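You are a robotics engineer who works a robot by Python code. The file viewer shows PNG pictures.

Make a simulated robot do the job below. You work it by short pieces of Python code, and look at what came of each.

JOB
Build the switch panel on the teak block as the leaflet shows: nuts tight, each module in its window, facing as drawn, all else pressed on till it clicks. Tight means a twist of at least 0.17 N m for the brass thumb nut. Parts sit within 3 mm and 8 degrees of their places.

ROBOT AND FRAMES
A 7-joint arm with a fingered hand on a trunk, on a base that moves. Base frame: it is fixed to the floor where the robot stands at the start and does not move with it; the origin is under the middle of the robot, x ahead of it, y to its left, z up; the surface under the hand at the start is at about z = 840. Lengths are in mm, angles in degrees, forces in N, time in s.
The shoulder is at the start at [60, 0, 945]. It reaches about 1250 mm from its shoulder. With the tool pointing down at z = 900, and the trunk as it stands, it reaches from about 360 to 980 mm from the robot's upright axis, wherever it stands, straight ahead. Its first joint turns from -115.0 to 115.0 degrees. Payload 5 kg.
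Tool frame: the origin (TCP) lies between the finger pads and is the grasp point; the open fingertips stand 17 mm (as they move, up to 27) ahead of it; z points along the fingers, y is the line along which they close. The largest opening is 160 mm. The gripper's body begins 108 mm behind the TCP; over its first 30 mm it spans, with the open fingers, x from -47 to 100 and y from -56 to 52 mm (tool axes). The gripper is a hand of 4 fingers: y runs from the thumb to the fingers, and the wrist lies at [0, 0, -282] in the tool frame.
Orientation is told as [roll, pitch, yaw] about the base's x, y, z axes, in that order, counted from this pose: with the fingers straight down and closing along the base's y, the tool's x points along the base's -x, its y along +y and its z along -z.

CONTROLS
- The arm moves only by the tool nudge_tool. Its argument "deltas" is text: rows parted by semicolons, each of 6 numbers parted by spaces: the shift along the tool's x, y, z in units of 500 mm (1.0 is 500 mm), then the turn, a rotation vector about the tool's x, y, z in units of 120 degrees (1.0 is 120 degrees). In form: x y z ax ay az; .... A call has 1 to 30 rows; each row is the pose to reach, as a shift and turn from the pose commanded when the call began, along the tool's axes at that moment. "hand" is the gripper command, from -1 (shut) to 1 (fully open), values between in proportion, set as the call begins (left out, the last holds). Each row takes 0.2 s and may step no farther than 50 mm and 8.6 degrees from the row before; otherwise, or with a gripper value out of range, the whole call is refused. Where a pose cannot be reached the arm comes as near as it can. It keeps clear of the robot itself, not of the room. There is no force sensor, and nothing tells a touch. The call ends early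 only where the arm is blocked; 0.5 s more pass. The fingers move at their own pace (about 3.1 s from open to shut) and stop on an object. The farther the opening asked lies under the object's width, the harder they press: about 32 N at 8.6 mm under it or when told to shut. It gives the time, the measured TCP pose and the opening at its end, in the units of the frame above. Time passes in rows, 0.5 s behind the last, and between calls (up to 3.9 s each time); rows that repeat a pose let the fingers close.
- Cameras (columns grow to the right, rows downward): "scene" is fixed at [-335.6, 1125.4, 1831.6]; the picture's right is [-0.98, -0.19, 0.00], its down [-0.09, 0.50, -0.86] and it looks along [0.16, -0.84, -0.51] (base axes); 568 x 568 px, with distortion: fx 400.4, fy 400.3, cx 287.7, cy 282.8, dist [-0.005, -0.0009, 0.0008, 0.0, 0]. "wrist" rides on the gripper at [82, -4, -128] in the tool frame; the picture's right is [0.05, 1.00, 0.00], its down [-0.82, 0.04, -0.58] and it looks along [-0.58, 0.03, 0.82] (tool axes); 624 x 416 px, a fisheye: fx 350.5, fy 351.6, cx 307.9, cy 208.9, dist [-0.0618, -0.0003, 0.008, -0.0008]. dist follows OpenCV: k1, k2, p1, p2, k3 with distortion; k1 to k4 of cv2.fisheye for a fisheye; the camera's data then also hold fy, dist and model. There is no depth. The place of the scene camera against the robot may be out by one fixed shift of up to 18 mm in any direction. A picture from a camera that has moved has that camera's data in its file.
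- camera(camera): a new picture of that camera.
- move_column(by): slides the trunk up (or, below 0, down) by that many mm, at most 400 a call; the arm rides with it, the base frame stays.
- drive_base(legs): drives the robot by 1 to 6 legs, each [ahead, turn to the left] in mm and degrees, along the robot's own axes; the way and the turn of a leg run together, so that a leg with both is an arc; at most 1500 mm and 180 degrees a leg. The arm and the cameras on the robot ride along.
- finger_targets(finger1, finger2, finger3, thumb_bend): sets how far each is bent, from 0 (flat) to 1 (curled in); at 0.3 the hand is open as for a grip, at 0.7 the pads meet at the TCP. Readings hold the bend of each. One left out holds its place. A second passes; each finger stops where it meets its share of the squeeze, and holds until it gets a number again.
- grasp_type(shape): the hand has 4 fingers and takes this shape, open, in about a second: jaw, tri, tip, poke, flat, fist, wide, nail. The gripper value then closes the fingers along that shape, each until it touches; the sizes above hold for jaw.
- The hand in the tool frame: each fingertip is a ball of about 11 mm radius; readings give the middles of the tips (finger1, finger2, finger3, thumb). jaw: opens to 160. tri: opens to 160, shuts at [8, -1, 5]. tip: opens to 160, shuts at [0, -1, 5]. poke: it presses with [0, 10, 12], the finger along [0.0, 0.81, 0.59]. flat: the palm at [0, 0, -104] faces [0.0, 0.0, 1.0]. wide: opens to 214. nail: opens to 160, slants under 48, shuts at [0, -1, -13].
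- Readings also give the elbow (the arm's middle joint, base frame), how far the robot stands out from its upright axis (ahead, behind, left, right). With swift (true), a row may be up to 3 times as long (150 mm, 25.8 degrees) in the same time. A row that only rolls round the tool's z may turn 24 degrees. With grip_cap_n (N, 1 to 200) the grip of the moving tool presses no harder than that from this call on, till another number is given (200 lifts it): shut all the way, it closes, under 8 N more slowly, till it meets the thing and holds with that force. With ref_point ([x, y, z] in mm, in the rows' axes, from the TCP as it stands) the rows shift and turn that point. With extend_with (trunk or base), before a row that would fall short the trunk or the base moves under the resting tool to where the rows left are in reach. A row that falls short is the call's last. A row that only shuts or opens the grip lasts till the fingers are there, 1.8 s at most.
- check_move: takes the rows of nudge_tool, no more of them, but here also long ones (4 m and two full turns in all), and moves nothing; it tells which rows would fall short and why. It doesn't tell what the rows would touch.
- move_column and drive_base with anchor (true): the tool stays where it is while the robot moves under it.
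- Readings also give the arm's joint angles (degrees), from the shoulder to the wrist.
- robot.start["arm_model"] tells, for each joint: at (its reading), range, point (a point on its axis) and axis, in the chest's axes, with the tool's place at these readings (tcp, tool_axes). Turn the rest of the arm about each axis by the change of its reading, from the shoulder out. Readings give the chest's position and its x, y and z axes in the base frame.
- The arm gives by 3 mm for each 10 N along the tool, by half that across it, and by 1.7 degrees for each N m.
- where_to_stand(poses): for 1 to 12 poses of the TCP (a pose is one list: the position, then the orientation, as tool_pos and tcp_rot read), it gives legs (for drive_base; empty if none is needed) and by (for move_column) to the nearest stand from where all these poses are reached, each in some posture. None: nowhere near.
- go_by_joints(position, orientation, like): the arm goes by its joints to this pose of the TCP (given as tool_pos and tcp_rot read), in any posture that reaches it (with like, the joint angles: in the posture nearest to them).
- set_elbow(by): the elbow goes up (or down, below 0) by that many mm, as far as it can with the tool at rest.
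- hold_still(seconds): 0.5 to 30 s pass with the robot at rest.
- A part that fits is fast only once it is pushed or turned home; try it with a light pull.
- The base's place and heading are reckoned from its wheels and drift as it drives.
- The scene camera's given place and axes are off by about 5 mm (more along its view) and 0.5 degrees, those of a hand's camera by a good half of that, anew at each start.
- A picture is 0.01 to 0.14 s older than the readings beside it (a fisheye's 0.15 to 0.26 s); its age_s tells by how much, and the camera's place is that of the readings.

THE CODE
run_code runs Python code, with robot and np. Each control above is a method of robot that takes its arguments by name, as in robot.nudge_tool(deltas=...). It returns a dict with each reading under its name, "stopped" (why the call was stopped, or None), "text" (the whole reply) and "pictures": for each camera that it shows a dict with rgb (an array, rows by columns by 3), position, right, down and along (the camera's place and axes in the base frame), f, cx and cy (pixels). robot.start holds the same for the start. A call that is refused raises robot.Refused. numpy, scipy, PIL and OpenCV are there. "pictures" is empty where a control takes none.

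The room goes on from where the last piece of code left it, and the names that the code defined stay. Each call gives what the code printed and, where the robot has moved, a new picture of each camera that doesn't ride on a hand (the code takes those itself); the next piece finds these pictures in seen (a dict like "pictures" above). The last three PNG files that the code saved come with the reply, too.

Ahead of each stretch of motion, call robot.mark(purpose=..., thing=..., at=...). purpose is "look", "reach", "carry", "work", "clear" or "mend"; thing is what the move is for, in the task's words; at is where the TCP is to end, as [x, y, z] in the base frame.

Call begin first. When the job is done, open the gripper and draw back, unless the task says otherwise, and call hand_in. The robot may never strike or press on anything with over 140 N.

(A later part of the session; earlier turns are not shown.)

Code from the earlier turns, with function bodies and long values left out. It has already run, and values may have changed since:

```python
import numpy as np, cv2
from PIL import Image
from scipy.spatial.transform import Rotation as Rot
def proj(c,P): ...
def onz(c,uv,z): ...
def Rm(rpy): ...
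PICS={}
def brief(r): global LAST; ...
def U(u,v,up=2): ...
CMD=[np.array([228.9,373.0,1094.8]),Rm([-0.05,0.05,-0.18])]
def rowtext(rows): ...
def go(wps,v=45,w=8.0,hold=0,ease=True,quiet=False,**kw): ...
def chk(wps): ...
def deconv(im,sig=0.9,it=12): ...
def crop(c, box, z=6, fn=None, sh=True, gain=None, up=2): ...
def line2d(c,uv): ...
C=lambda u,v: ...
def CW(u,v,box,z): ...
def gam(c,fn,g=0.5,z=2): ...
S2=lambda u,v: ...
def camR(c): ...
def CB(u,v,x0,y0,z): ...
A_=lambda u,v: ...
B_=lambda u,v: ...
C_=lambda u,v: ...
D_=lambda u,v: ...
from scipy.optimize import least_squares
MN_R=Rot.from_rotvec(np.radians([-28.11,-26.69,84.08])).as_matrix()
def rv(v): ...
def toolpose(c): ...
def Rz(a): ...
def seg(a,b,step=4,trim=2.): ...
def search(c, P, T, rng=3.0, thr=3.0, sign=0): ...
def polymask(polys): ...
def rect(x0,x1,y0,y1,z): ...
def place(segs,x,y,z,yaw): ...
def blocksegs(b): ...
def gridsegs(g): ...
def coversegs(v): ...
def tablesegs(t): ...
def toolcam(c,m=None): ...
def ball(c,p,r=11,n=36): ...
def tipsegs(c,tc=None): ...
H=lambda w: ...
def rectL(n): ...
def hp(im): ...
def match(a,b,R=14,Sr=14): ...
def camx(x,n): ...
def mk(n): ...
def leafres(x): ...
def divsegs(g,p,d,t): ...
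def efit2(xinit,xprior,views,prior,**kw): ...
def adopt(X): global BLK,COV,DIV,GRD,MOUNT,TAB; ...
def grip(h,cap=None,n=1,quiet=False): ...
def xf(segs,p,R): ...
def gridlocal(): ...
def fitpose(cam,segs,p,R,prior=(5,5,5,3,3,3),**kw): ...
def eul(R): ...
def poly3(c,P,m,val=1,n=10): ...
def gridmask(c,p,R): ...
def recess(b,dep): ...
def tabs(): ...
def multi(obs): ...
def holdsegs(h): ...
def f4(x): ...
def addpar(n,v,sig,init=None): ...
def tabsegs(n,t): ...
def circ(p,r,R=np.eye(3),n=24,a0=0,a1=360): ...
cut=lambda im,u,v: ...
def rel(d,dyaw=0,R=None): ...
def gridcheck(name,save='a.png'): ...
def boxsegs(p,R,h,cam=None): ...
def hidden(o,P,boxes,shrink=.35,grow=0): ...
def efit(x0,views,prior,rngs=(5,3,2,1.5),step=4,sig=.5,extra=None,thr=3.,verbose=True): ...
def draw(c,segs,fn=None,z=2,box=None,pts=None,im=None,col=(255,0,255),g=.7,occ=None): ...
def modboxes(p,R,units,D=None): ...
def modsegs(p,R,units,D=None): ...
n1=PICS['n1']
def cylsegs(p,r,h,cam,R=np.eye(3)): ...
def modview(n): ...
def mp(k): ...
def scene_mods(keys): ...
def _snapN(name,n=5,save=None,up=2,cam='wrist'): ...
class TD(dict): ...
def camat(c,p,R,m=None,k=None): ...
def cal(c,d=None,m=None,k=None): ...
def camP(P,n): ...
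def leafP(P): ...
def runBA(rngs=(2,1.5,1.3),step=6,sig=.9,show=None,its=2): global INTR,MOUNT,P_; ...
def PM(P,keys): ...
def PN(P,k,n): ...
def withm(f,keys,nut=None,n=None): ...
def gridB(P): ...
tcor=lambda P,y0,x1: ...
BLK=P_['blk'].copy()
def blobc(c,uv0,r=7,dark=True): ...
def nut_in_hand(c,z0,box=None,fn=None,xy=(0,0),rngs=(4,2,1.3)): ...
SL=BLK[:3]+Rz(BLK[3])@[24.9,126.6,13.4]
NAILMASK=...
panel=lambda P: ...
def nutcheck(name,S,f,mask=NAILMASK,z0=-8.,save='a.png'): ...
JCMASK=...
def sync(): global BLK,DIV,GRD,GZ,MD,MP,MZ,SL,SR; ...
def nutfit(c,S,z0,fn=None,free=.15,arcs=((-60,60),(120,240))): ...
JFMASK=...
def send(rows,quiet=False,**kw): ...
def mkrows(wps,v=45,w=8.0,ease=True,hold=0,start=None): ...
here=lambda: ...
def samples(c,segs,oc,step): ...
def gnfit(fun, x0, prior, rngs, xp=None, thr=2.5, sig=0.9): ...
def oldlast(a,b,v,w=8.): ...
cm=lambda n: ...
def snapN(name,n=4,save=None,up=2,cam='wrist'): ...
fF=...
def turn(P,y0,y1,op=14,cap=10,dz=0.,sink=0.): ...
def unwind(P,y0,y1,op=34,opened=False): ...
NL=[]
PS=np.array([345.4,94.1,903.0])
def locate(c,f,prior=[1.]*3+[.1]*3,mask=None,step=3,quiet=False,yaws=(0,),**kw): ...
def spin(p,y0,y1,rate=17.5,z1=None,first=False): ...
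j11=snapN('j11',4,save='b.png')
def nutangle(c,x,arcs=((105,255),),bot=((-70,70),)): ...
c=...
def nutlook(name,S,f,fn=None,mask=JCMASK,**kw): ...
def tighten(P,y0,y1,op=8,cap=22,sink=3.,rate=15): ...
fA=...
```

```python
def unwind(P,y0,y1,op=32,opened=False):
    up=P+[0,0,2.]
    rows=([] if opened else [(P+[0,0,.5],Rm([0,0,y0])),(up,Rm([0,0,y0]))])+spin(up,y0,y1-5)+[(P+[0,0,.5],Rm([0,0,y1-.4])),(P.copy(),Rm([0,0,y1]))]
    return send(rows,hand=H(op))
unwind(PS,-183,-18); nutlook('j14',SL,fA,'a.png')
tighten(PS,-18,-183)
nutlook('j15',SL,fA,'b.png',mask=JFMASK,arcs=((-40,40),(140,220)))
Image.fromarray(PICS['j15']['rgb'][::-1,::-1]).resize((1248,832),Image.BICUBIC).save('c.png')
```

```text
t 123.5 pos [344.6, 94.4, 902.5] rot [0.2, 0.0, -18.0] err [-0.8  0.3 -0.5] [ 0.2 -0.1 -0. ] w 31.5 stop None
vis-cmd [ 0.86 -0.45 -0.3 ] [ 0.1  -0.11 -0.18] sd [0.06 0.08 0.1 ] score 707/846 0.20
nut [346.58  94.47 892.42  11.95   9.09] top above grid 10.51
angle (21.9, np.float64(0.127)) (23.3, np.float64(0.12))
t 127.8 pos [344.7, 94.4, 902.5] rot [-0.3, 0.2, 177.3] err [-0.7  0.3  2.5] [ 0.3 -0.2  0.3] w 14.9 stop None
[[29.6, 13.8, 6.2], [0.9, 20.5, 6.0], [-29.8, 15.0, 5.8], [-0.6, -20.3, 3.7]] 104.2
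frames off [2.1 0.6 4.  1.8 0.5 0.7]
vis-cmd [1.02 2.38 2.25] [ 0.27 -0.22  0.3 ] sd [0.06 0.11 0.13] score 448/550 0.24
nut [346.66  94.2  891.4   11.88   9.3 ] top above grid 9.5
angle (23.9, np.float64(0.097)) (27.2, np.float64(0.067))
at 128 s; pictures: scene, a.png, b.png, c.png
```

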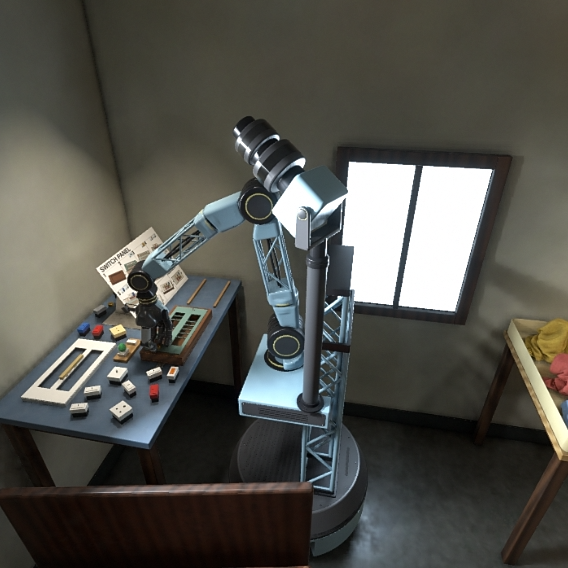

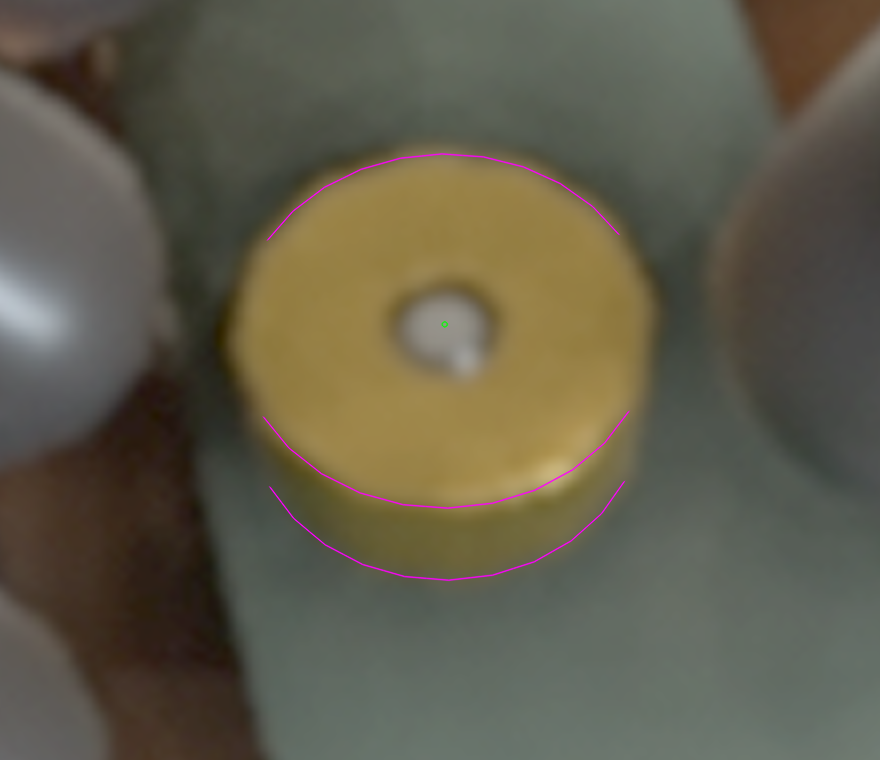

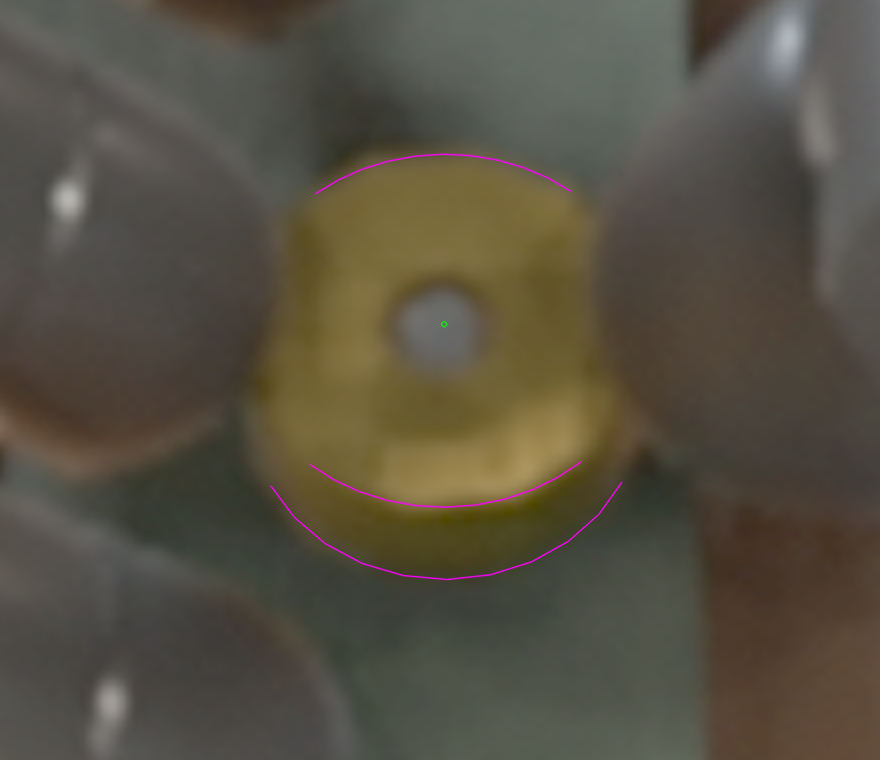

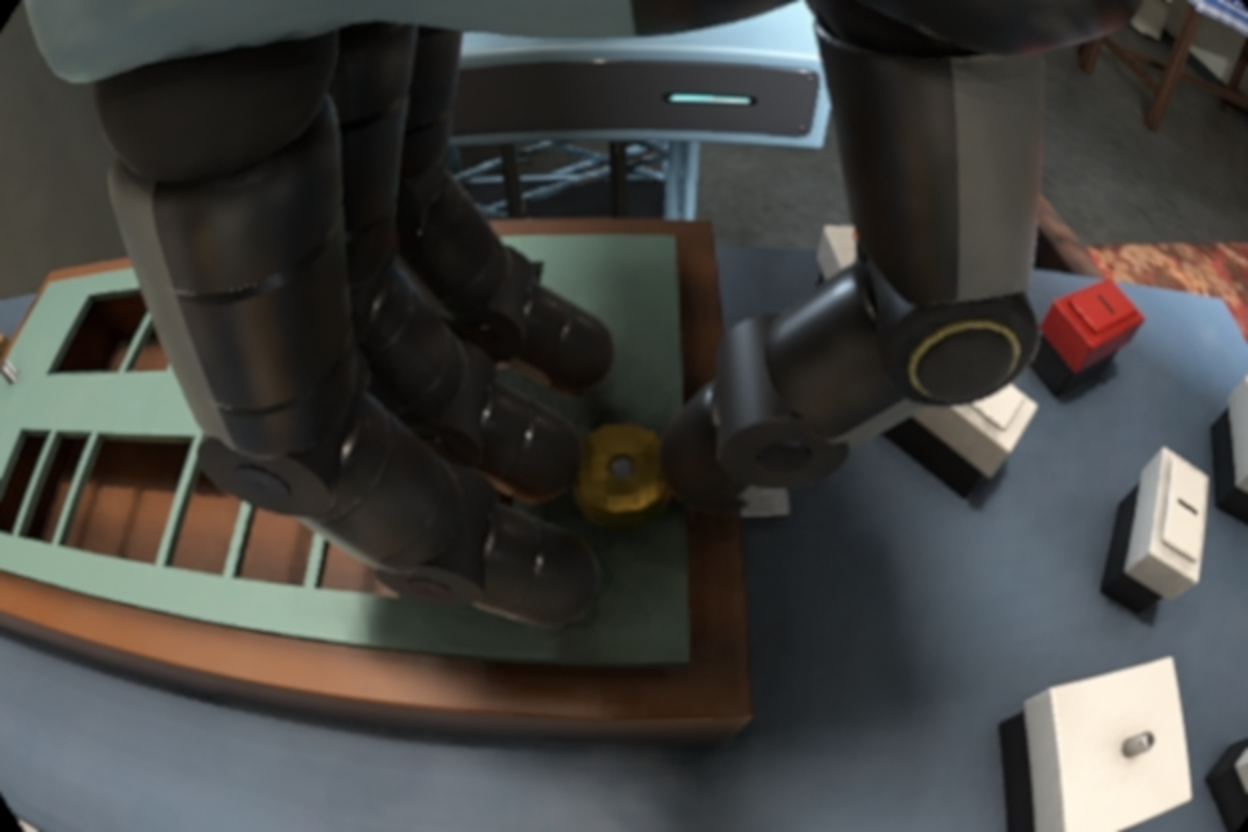

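```python
a=rel([0,0,3]); send([a,a,a],hand=H(30))
nutlook('j16',SL,fA,'a.png')
for n in('j13','j15','j16'): print(n,PICS[n]['fingertips'])
Image.fromarray(np.vstack([crop(PICS[n],(400,330,900,560),4,gain=2.5) for n in('j13','j15','j16')])).save('b.png')
```

```text
t 128.9 pos [346.5, 94.5, 901.7] rot [-0.3, 0.1, 177.2] err [ 1.1  0.4 -1.3] [ 0.3 -0.1  0.2] w 27.9 stop None
vis-cmd [ 1.76  2.18 -0.84] [ 0.37 -0.16  0.16] sd [0.06 0.1  0.13] score 462/563 0.24
nut [346.67  94.16 891.66  11.91   9.26] top above grid 9.75
angle (22.8, np.float64(0.088)) (24.7, np.float64(0.061))
j13 [[29.6, 15.2, 4.9], [-0.2, 18.5, 7.8], [-30.5, 14.3, 4.9], [0.0, -20.3, 4.0]]
j15 [[29.6, 13.8, 6.2], [0.9, 20.5, 6.0], [-29.8, 15.0, 5.8], [-0.6, -20.3, 3.7]]
j16 [[30.7, 22.4, 6.2], [0.2, 26.3, 6.6], [-30.7, 22.1, 6.2], [1.3, -27.1, 3.7]]
at 129 s; pictures: scene, a.png, b.png
```

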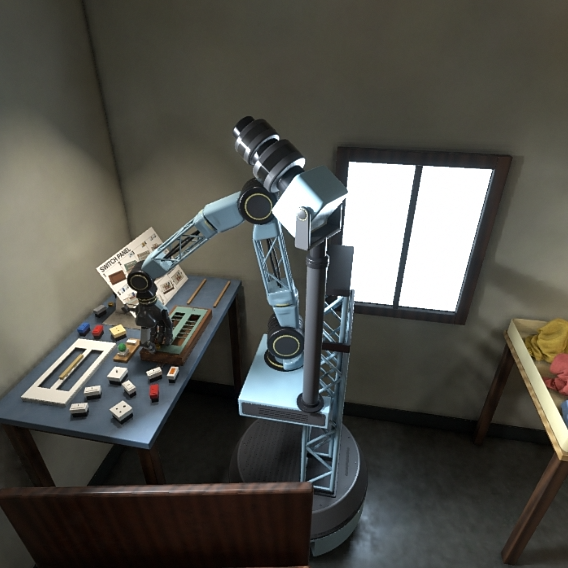

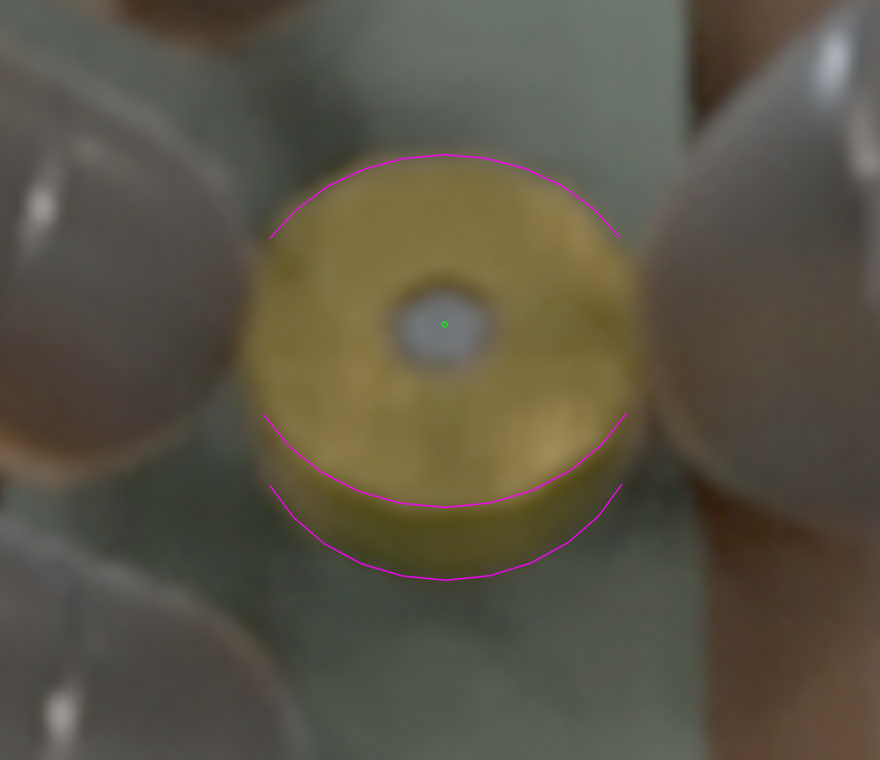

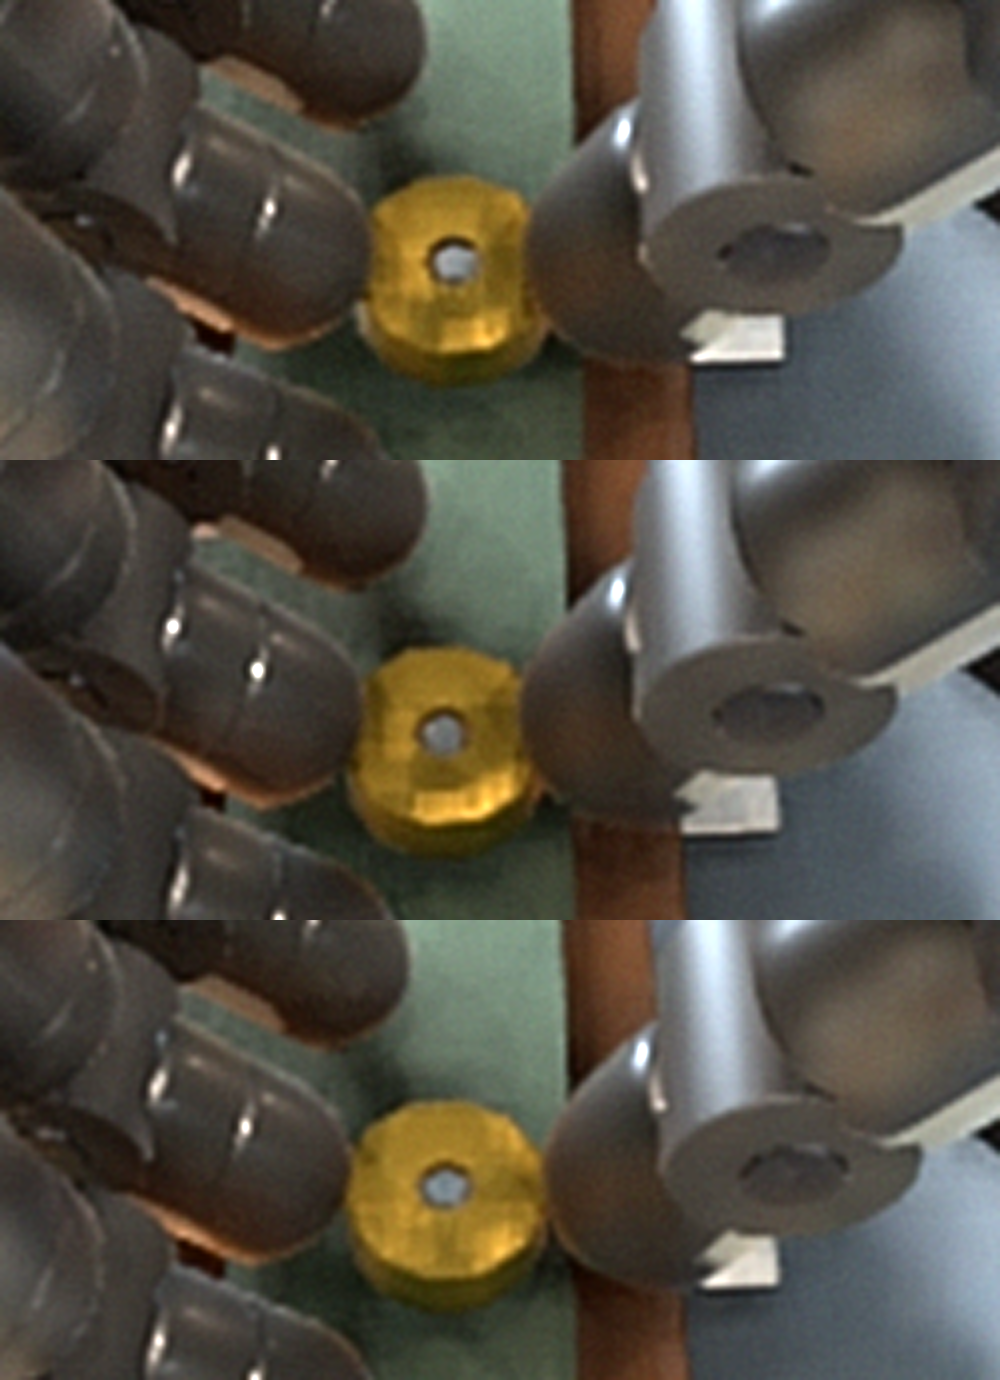

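```python
SL[1]-=.4
go([rel([0,0,17])],v=9,ease=False)
r=robot.grasp_type(shape='nail'); LAST=r
PU=np.array([345.8,94.6,920.])
rows=spin(PU,-183,-18,rate=17.5)+[(PU+[0,0,z],Rm([0,0,-15])) for z in (-8,-18,-27,-33,-36,-36.6)]
send(rows,hand=H(35))
def nutlook(name,S,f,fn=None,mask=JCMASK,yaws=(0,),**kw):
    cc=snapN(name,6); c=locate(cc,f,mask=mask,yaws=yaws,prior=[1.]*3+[.1,.1,.5]); x=nutfit(c,S,NL[-1],fn,free=.15,**kw); NL.append(x[2]); print('angle',nutangle(c,x,arcs=((125,235),)),nutangle(c,x,arcs=()),'tool-stud',cc['true'][0]-S); return cc
cc=nutlook('j17',SL,fA,'a.png',mask=NAILMASK|n1['mask'])
Image.fromarray(cc['rgb'][::-1,::-1]).resize((1248,832),Image.BICUBIC).save('c.png')
```

```text
t 129.8 pos [345.6, 94.3, 920.3] rot [-0.3, 0.1, 177.2] err [0.2 0.2 0.3] [ 0.3 -0.1  0.2] w 30.7 stop None
t 134.4 pos [345.5, 93.8, 883.2] rot [0.1, 0.0, -15.1] err [-0.3 -0.8 -0.2] [ 0.1 -0.  -0.1] w 36.2 stop None
frames off [8.8 0.6 3.2 0.5 1.2 0.5]
vis-cmd [ 1.1  -0.74 -0.66] [ 0.   -0.01 -0.18] sd [0.06 0.08 0.12] score 246/306 0.18
nut [346.64  94.38 892.09  12.     9.07] top above grid 10.19
angle (22.1, np.float64(0.119)) (23.0, np.float64(0.123)) tool-stud [ 0.25 -0.42 -8.9 ]
at 134 s; pictures: scene, a.png, c.png
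```

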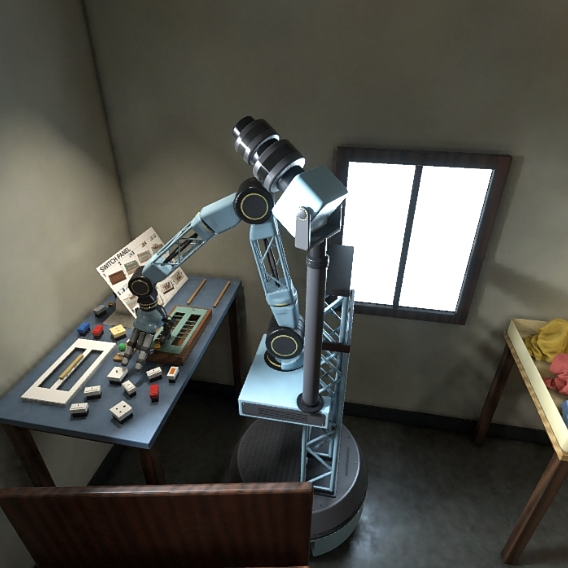

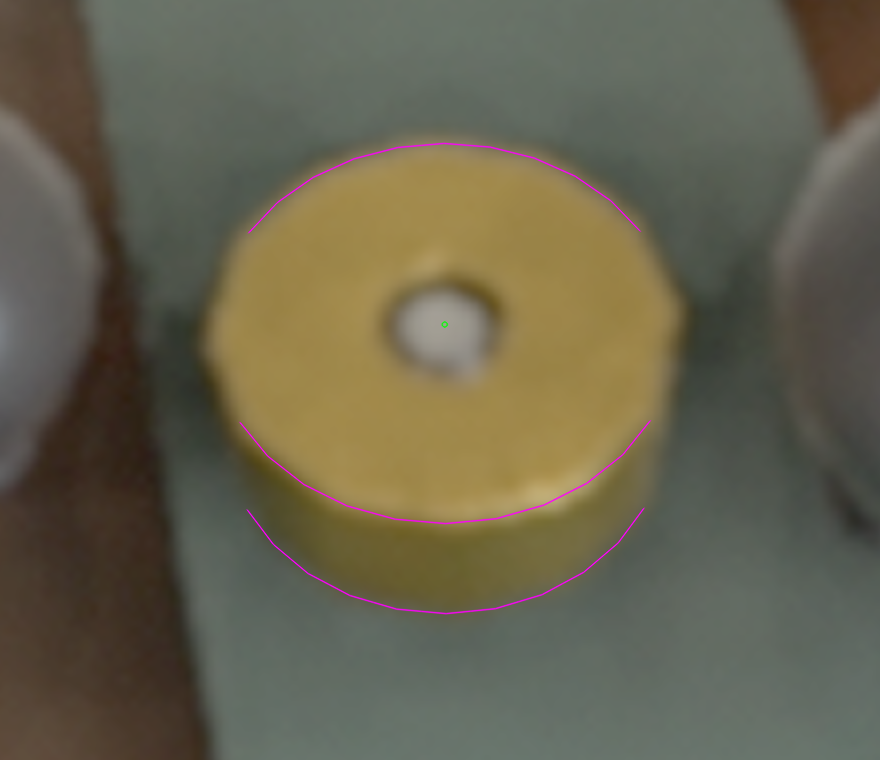

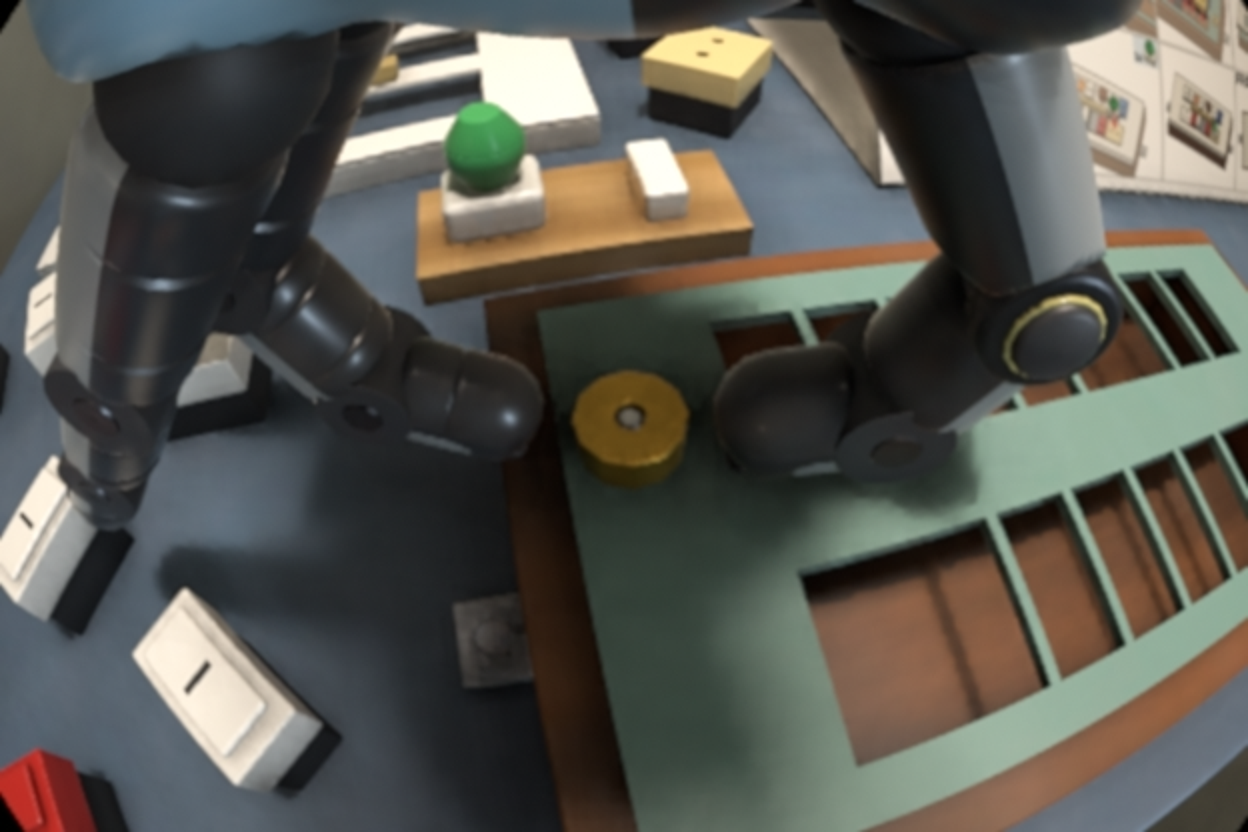

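```python
robot.mark(purpose='work',thing='brass thumb nut: tighten it',at=[346,94.5,883])
PT_=CMD[0]+[-.2,.5,-.3]
a=(PT_,Rm([0,0,-15]))
send([a]*4,hand=-1,grip_cap_n=28); print(LAST['fingertips'])
nutlook('j18',SL,fA,None,mask=NAILMASK,arcs=((-40,40),(140,220)))
send(spin(PT_,-15,-45,rate=5)); print(LAST['fingertips'])
cc=nutlook('j19',SL,fA,'a.png',mask=NAILMASK,arcs=((-40,40),(140,220)))
Image.fromarray(np.vstack([crop(PICS[n],(400,330,900,530),4,gain=2.5) for n in('j17','j18','j19')])).save('b.png')
```

```text
t 136.7 pos [345.9, 96.2, 882.0] rot [0.1, 0.0, -15.1] err [ 0.3  1.1 -1.1] [ 0.1 -0.  -0.1] w 14.6 stop None
[[29.4, 104.8, 0.9], [-0.2, 16.3, -12.6], [-30.5, 107.1, -0.9], [0.2, -21.9, -15.0]]
frames off [ 4.2  2.4  2.   1.6 12.   1.7]
vis-cmd [ 0.48  0.15 -1.2 ] [ 0.   -0.01 -0.19] sd [0.06 0.08 0.11] score 358/460 0.21
nut [346.61  94.23 892.1   12.04   8.99] top above grid 10.19
angle (21.2, np.float64(0.091)) (20.0, np.float64(0.073)) tool-stud [-0.57  0.96 -9.74]
t 138.3 pos [345.7, 95.7, 882.6] rot [-0.1, 0.1, -44.6] err [ 0.1  0.6 -0.5] [-0.   0.1  0.4] w 14.4 stop None
[[29.4, 104.8, 0.9], [-0.2, 16.3, -12.6], [-30.0, 95.5, 3.9], [0.3, -21.1, -14.9]]
frames off [0.5 0.6 2.6 0.9 3.  1.1]
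vis-cmd [ 0.8   0.31 -0.7 ] [-0.03  0.17  0.67] sd [0.06 0.12 0.1 ] score 313/356 0.13
nut [346.7   94.36 892.32  11.96   9.06] top above grid 10.41
angle (23.7, np.float64(0.123)) (23.1, np.float64(0.122)) tool-stud [-0.25  1.12 -9.24]
at 138 s; pictures: scene, a.png, b.png
```

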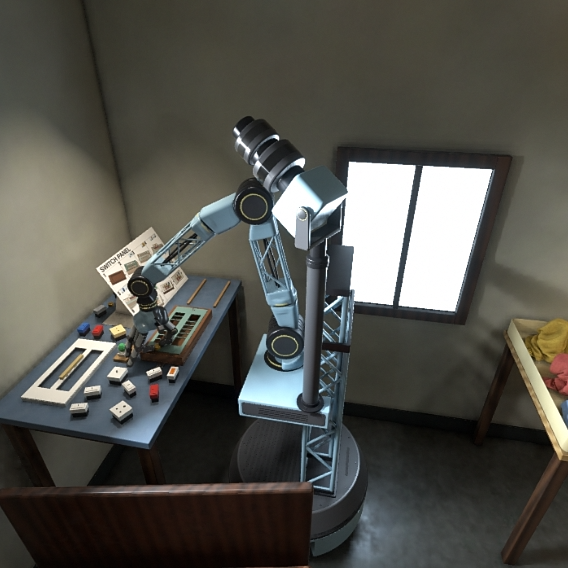

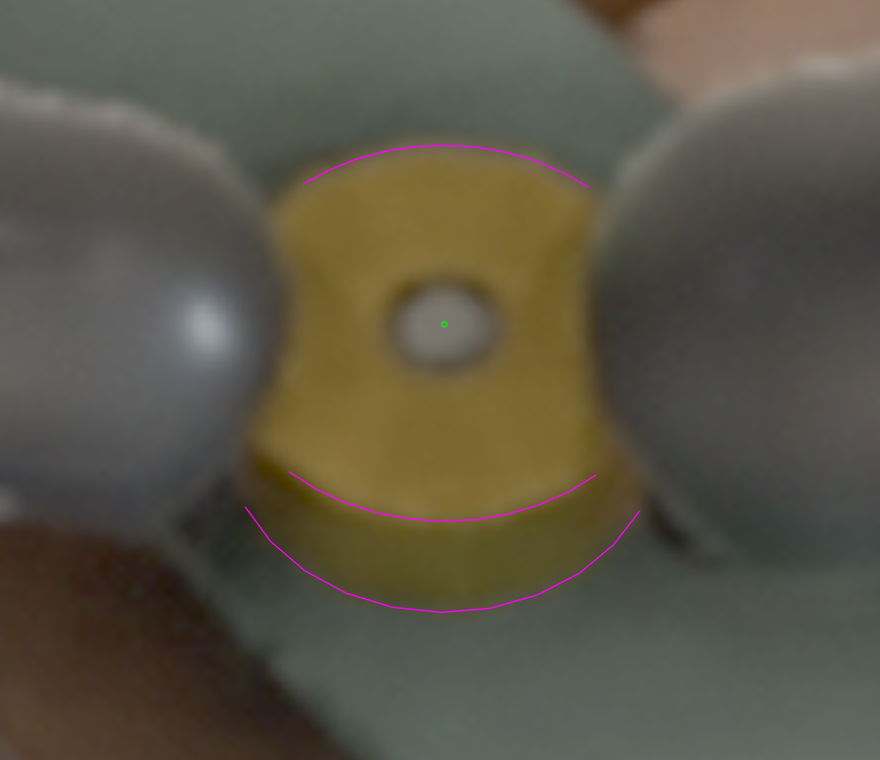

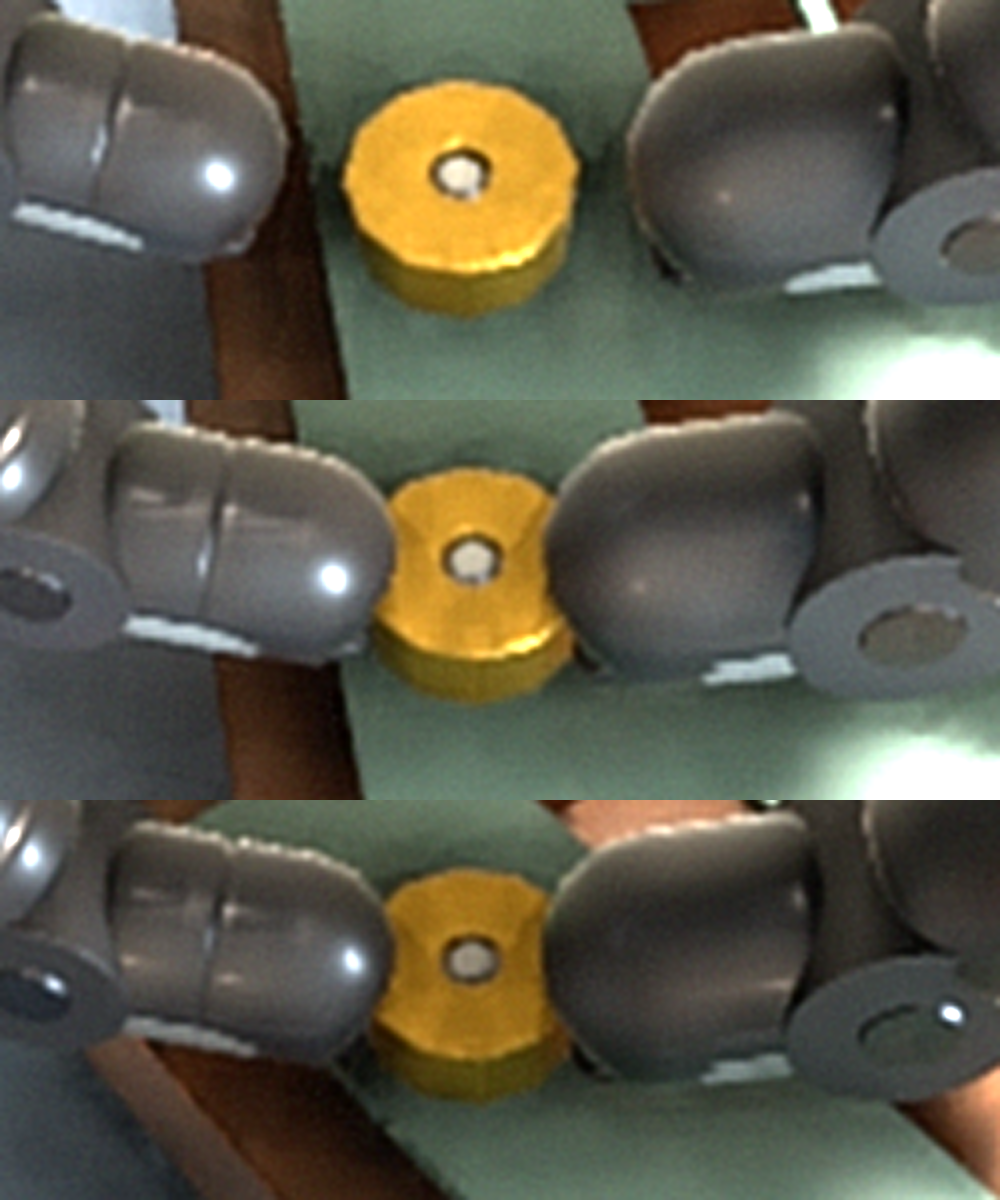

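```python
send([here()]*2,hand=H(32))
nutlook('j20',SL,fA,None,mask=NAILMASK|n1['mask'])
send(spin(PT_,-45,-14,rate=16)+[(PT_,Rm([0,0,-12]))])
a=(PT_,Rm([0,0,-12])); send([a]*3+spin(PT_,-12,-27,rate=5)+[(PT_,Rm([0,0,-27]))],hand=-1,grip_cap_n=28); print(LAST['fingertips'])
cc=nutlook('j21',SL,fA,'a.png',mask=NAILMASK,arcs=((-40,40),(140,220)))
```

```text
t 139.9 pos [345.3, 95.6, 883.3] rot [0.1, 0.1, -44.9] err [-0.3  0.5  0.2] [0.1 0.  0.1] w 33.3 stop None
frames off [8.3 4.6 2.  0.5 1.  0.6]
vis-cmd [ 0.1  -0.47 -0.4 ] [-0.04  0.11  0.1 ] sd [0.07 0.13 0.11] score 260/289 0.14
nut [346.68  94.34 892.43  11.97   9.07] top above grid 10.52
angle (25.1, np.float64(0.135)) (25.3, np.float64(0.139)) tool-stud [-0.95  0.35 -8.94]
t 140.8 pos [345.5, 95.1, 883.0] rot [0.1, 0.0, -11.9] err [-0.1  0.  -0.1] [ 0.1 -0.   0.1] w 32.8 stop None
t 143.2 pos [345.4, 95.6, 883.5] rot [-0.1, 0.1, -26.8] err [-0.2  0.5  0.4] [-0.   0.1  0.2] w 15.9 stop None
[[30.4, 95.2, 4.5], [-0.1, 17.6, -11.3], [-30.1, 100.1, 1.5], [0.1, -22.0, -15.3]]
frames off [5.3 1.8 2.6 3.3 0.4 0.4]
vis-cmd [ 0.39 -0.62 -0.24] [-0.16  0.1   1.65] sd [0.06 0.09 0.11] score 352/426 0.22
nut [346.61  94.25 892.22  12.01   8.98] top above grid 10.32
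angle (14.7, np.float64(0.073)) (16.1, np.float64(0.055)) tool-stud [-0.66  0.19 -8.77]
at 143 s; pictures: scene, a.png
```

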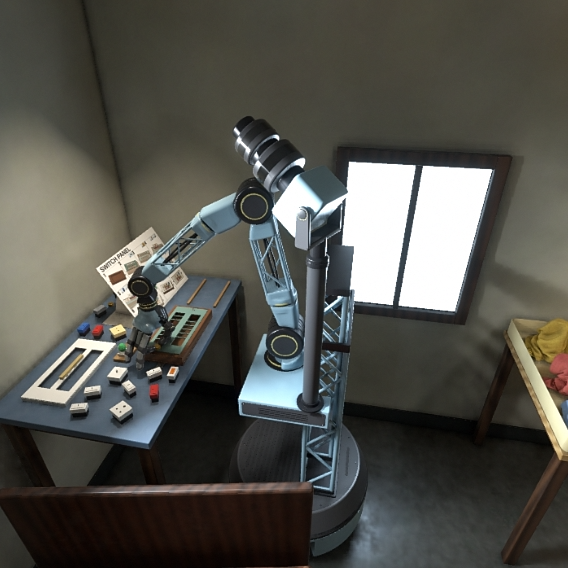

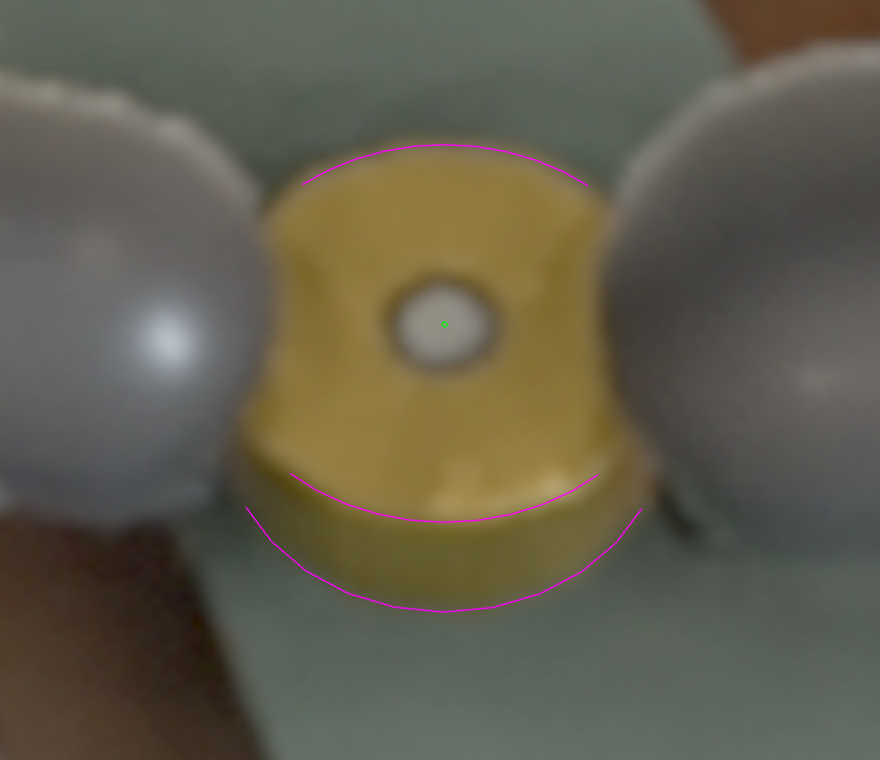

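```python
r=robot.hold_still(seconds=0.5); brief(r); print(r['fingertips'])
cc=nutlook('j22',SL,fA,'a.png',mask=NAILMASK,arcs=((-40,40),(140,220)),yaws=(0,1))
print(np.degrees(Rot.from_matrix(camR(cc)@MN_R.T@CMD[1].T).as_rotvec()),np.degrees(Rot.from_matrix(camR(PICS['j21'])@MN_R.T@CMD[1].T).as_rotvec()))
```

```text
t 143.7 pos [345.4, 95.6, 883.5] rot [0.1, 0.1, -26.7] w 15.9 stop None q [-6.6, 5.8, 5.6, 125.6, -0.7, 48.7, -50.9]
[[31.0, 93.9, 3.9], [-0.1, 17.6, -11.3], [-29.5, 99.9, 3.2], [0.1, -22.0, -15.3]]
frames off [0.8 3.9 2.6 0.8 5.4 5.9]
vis-cmd [ 0.41 -0.62 -0.23] [-0.14  0.09  0.23] sd [0.06 0.07 0.11] score 363/439 0.22
nut [346.61  94.25 892.2   12.01   9.02] top above grid 10.29
angle (14.7, np.float64(0.099)) (14.4, np.float64(0.083)) tool-stud [-0.64  0.19 -8.77]
[0.03 0.1  0.36] [0.03 0.1  0.29]
at 144 s; pictures: scene, a.png
```

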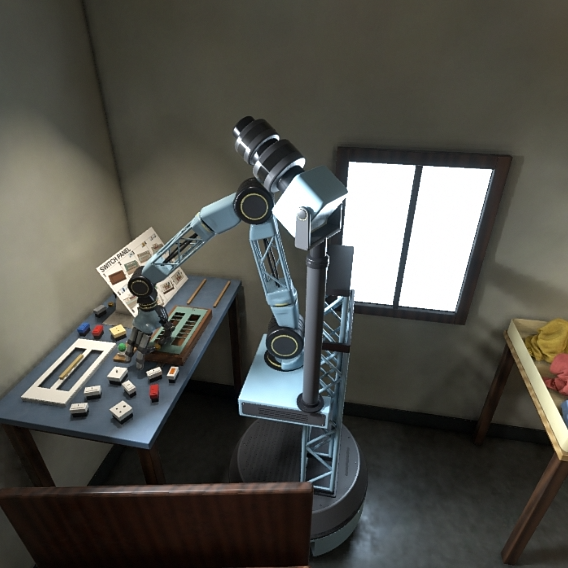

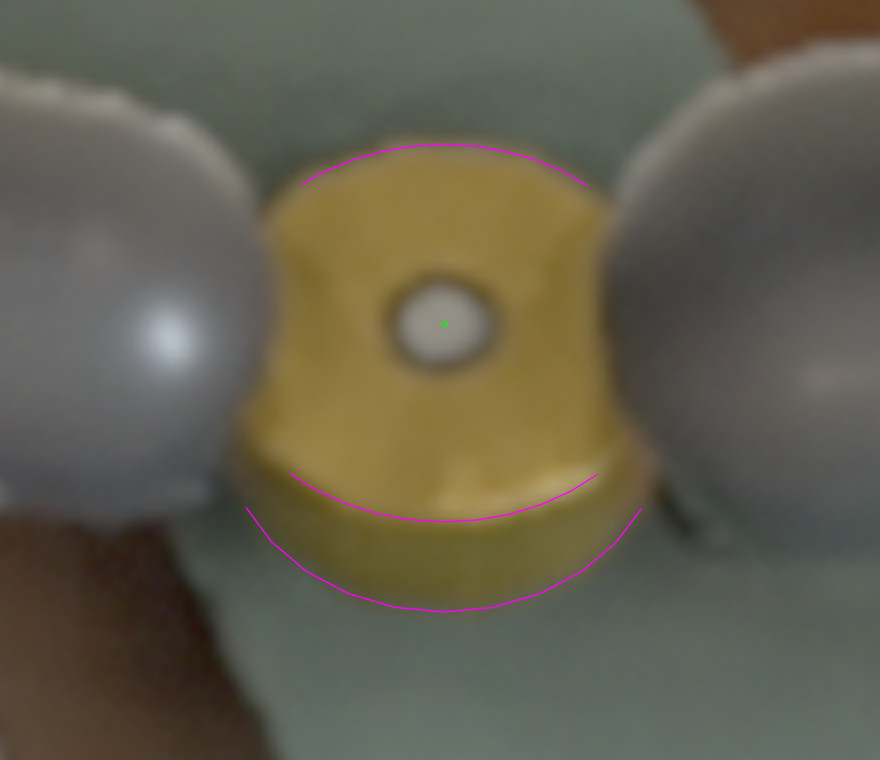

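```python
def nutsegs(p,r,h,cam,arcs=((-45,45),(135,225))):
    v=cam-p; a=np.degrees(np.arctan2(v[1],v[0]))
    return sum([circ(p,r,np.eye(3),10,a+u,a+w) for u,w in arcs],[])+circ(p-[0,0,h],r,np.eye(3),10,a-60,a+60)
def holepix(n,z):
    c=cal(PICS[n]); return c
states=[['j1','j2'],['j5'],['j7','j8'],['j9'],['j10'],['j11','j12'],['j13','j14'],['j15','j16','j17','j18'],['j19','j20'],['j22']]
z0=[895.6,895,894.4,893.5,892.6,892.2,892,891.8,891.8,891.8]
vs=[]
for i,st in enumerate(states):
    for n in st:
        c=dict(cal(PICS[n])); c['mask']=None
        vs.append(lambda x,c=c,i=i:(c,nutsegs(np.array([x[0],x[1],x[4+i]]),x[2],x[3],c['position'])))
x,sd=efit(np.r_[SL[:2],11.95,9.2,z0],vs,[1,1,.2,.5]+[3]*len(z0),rngs=(3,2,1.3),step=1.5,thr=1.2)
print(x[:4],x[:2]-BLK[:2]); print(x[4:]-GZ)
# the same on the table
vs=[]
for n in ('n6','n7','n8'):
    c=dict(cal(PICS[n])); c['mask']=None
    y=nutfit(c,np.array([245,331.5,0]),846.8,free=2)
```

```text
n,med|r| [(59, 0.32), (60, 0.32), (59, 0.3), (59, 0.33), (57, 0.35), (60, 0.25), (60, 0.3), (60, 0.19), (60, 0.27), (60, 0.31), (60, 0.3), (60, 0.32), (59, 0.23), (60, 0.31), (60, 0.3), (60, 0.28), (59, 0.2), (60, 0.27)]
[346.77  94.16  11.94   9.25] [ 24.95 126.09]
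[13.88 13.19 12.65 11.86 10.91  9.96 10.21  9.87 10.22 10.04]
nut [246.   331.34 846.02  11.92   9.08] top above grid -35.89
nut [245.36 330.76 847.48  11.93   9.11] top above grid -34.43
nut [244.73 330.26 847.92  11.91   9.28] top above grid -33.99
at 144 s; pictures: none, as the robot has not moved
```

```python
SL[:2]=x[:2]
send(spin(PT_,-27,-40,rate=4.5)+[(PT_,Rm([0,0,-41.7])),(PT_,Rm([0,0,-42]))]); print(LAST['fingertips'])
cc=nutlook('j23',SL,fA,'a.png',mask=NAILMASK,arcs=((-40,40),(140,220)),yaws=(0,1))
Image.fromarray(np.vstack([crop(PICS[n],(400,330,900,530),4,gain=2.5) for n in('j18','j22','j23')])).save('b.png')
```

```text
t 144.9 pos [346.0, 96.1, 882.9] rot [-0.3, -0.2, -41.6] err [ 0.4  1.  -0.2] [-0.4  0.1  0.4] w 14.9 stop None
[[31.0, 93.9, 3.9], [0.0, 16.5, -11.6], [-29.5, 99.9, 3.2], [0.0, -21.5, -14.9]]
frames off [0.5 0.5 1.  0.6 1.3 6.8]
vis-cmd [0.1  0.17 0.24] [-0.29 -0.14  1.12] sd [0.07 0.13 0.11] score 325/381 0.16
nut [346.78  94.2  892.22  11.98   9.06] top above grid 10.31
angle (16.0, np.float64(0.139)) (16.2, np.float64(0.152)) tool-stud [-1.07  1.11 -8.3 ]
at 145 s; pictures: scene, a.png, b.png
```

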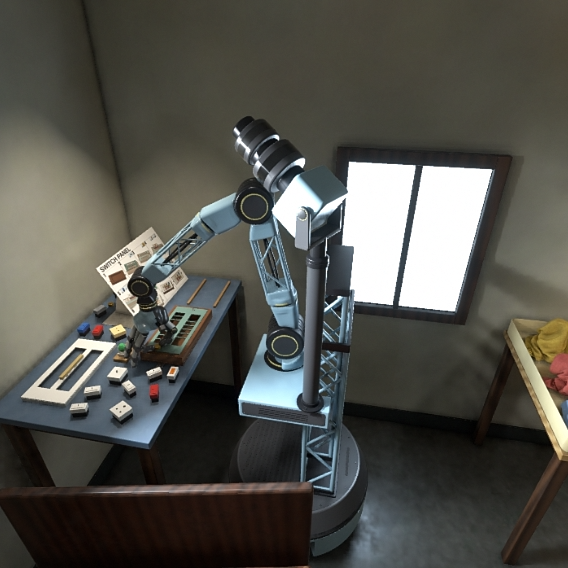

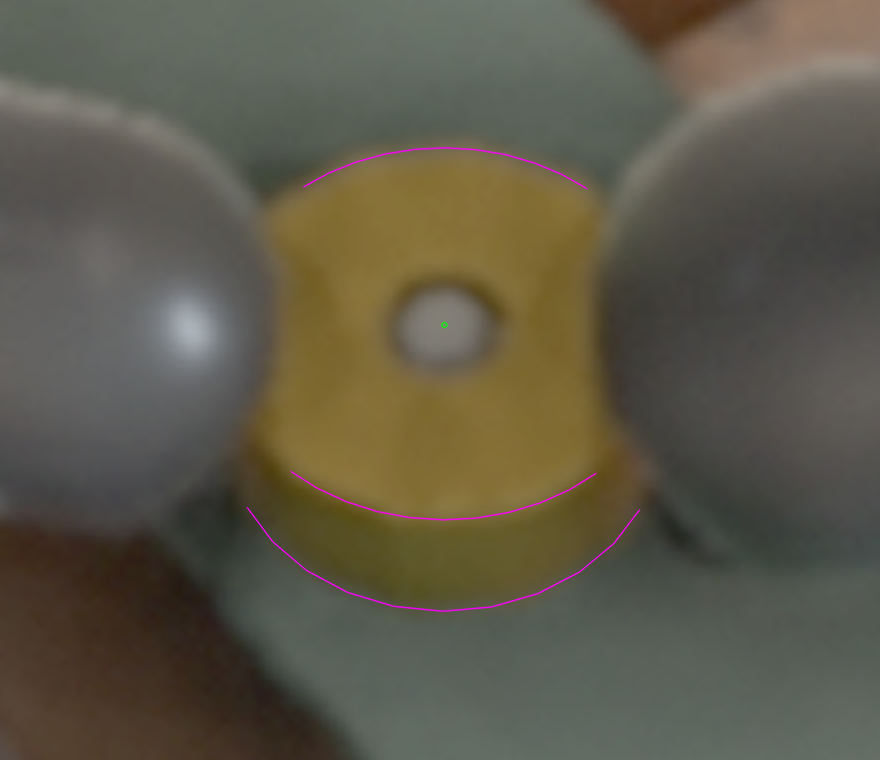

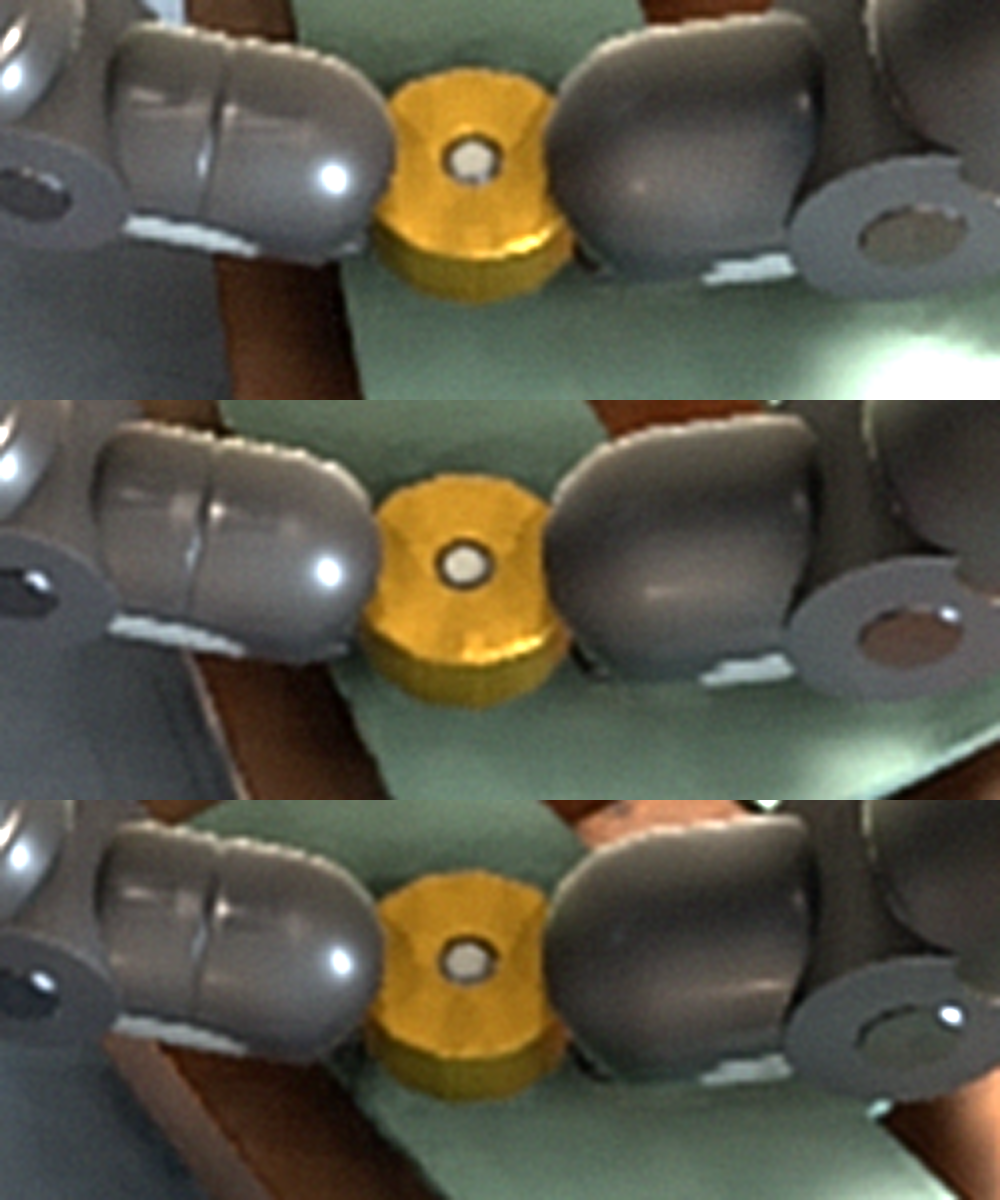

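```python
r=robot.hold_still(seconds=0.5); brief(r)
cc=nutlook('j24',SL,fA,None,mask=NAILMASK,arcs=((-40,40),(140,220)),yaws=(0,1))
send([here()]*2,hand=H(32))
cc=nutlook('j25',SL,fA,None,mask=NAILMASK|n1['mask'],yaws=(0,1))
def shift_between(a,b,mask):
    # rotation of the camera between two pictures from background flow
    ga,gb=[cv2.cvtColor(np.clip(p['rgb'].astype(np.float32)*(110/p['rgb'][~mask].mean()),0,255).astype(np.uint8),cv2.COLOR_RGB2GRAY) for p in (a,b)]
    m=cv2.erode((~mask).astype(np.uint8),np.ones((15,15),np.uint8)); pts=cv2.goodFeaturesToTrack(ga,200,.02,7,mask=m)
    q,st,er=cv2.calcOpticalFlowPyrLK(ga,gb,pts,None,winSize=(13,13),maxLevel=2); ok=st.ravel()>0
    ca=cal(a); P=onz(ca,pts.reshape(-1,2)[ok],865); q=q.reshape(-1,2)[ok]; good=np.linalg.norm(P-ca['position'],axis=1)<700; P=P[good];q=q[good]
    s=least_squares(lambda x:np.r_[(proj(cal(a,a['d']+x),P)-q).ravel()/.1,x[:3]/1,x[3:]/1],np.zeros(6),loss='cauchy'); return s.x,len(P)
mk2=cv2.dilate((NAILMASK|n1['mask']).astype(np.uint8),np.ones((9,9),np.uint8))>0
print(shift_between(PICS['j24'],PICS['j25'],mk2)); print(shift_between(PICS['j23'],PICS['j24'],mk2)); print(shift_between(PICS['j19'],PICS['j20'],mk2))
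```

```text
t 145.4 pos [346.0, 96.1, 882.9] rot [-0.2, -0.2, -41.7] w 14.8 stop None q [-7.8, 5.8, 4.6, 125.6, -1.0, 48.7, -35.4]
frames off [1.  0.5 2.2 2.8 3.5 0.5]
vis-cmd [0.24 0.11 0.18] [-0.42  0.05  0.21] sd [0.06 0.11 0.11] score 333/385 0.16
nut [346.79  94.22 892.13  12.     9.12] top above grid 10.22
angle (15.5, np.float64(0.103)) (17.6, np.float64(0.116)) tool-stud [-0.94  1.05 -8.36]
t 147.3 pos [346.4, 94.8, 882.0] rot [-0.1, -0.2, -41.9] err [ 0.8 -0.3 -1.1] [-0.2 -0.1  0.1] w 29.6 stop None
frames off [6.5 0.5 4.2 2.8 3.3 0.5]
vis-cmd [ 0.22 -0.67 -0.86] [-0.31 -0.02  0.11] sd [0.07 0.1  0.11] score 264/294 0.15
nut [346.78  94.21 892.23  11.99   9.11] top above grid 10.32
angle (15.8, np.float64(0.138)) (15.1, np.float64(0.135)) tool-stud [-0.95  0.26 -9.4 ]
(array([-0.04, -0.82, -1.13,  0.13, -0.04, -0.11]), 45)
(array([-0.18,  0.54,  1.03, -0.29, -0.04, -0.26]), 43)
(array([-0.77, -0.74,  0.29, -0.03, -0.12, -0.57]), 47)
at 147 s; pictures: scene
```

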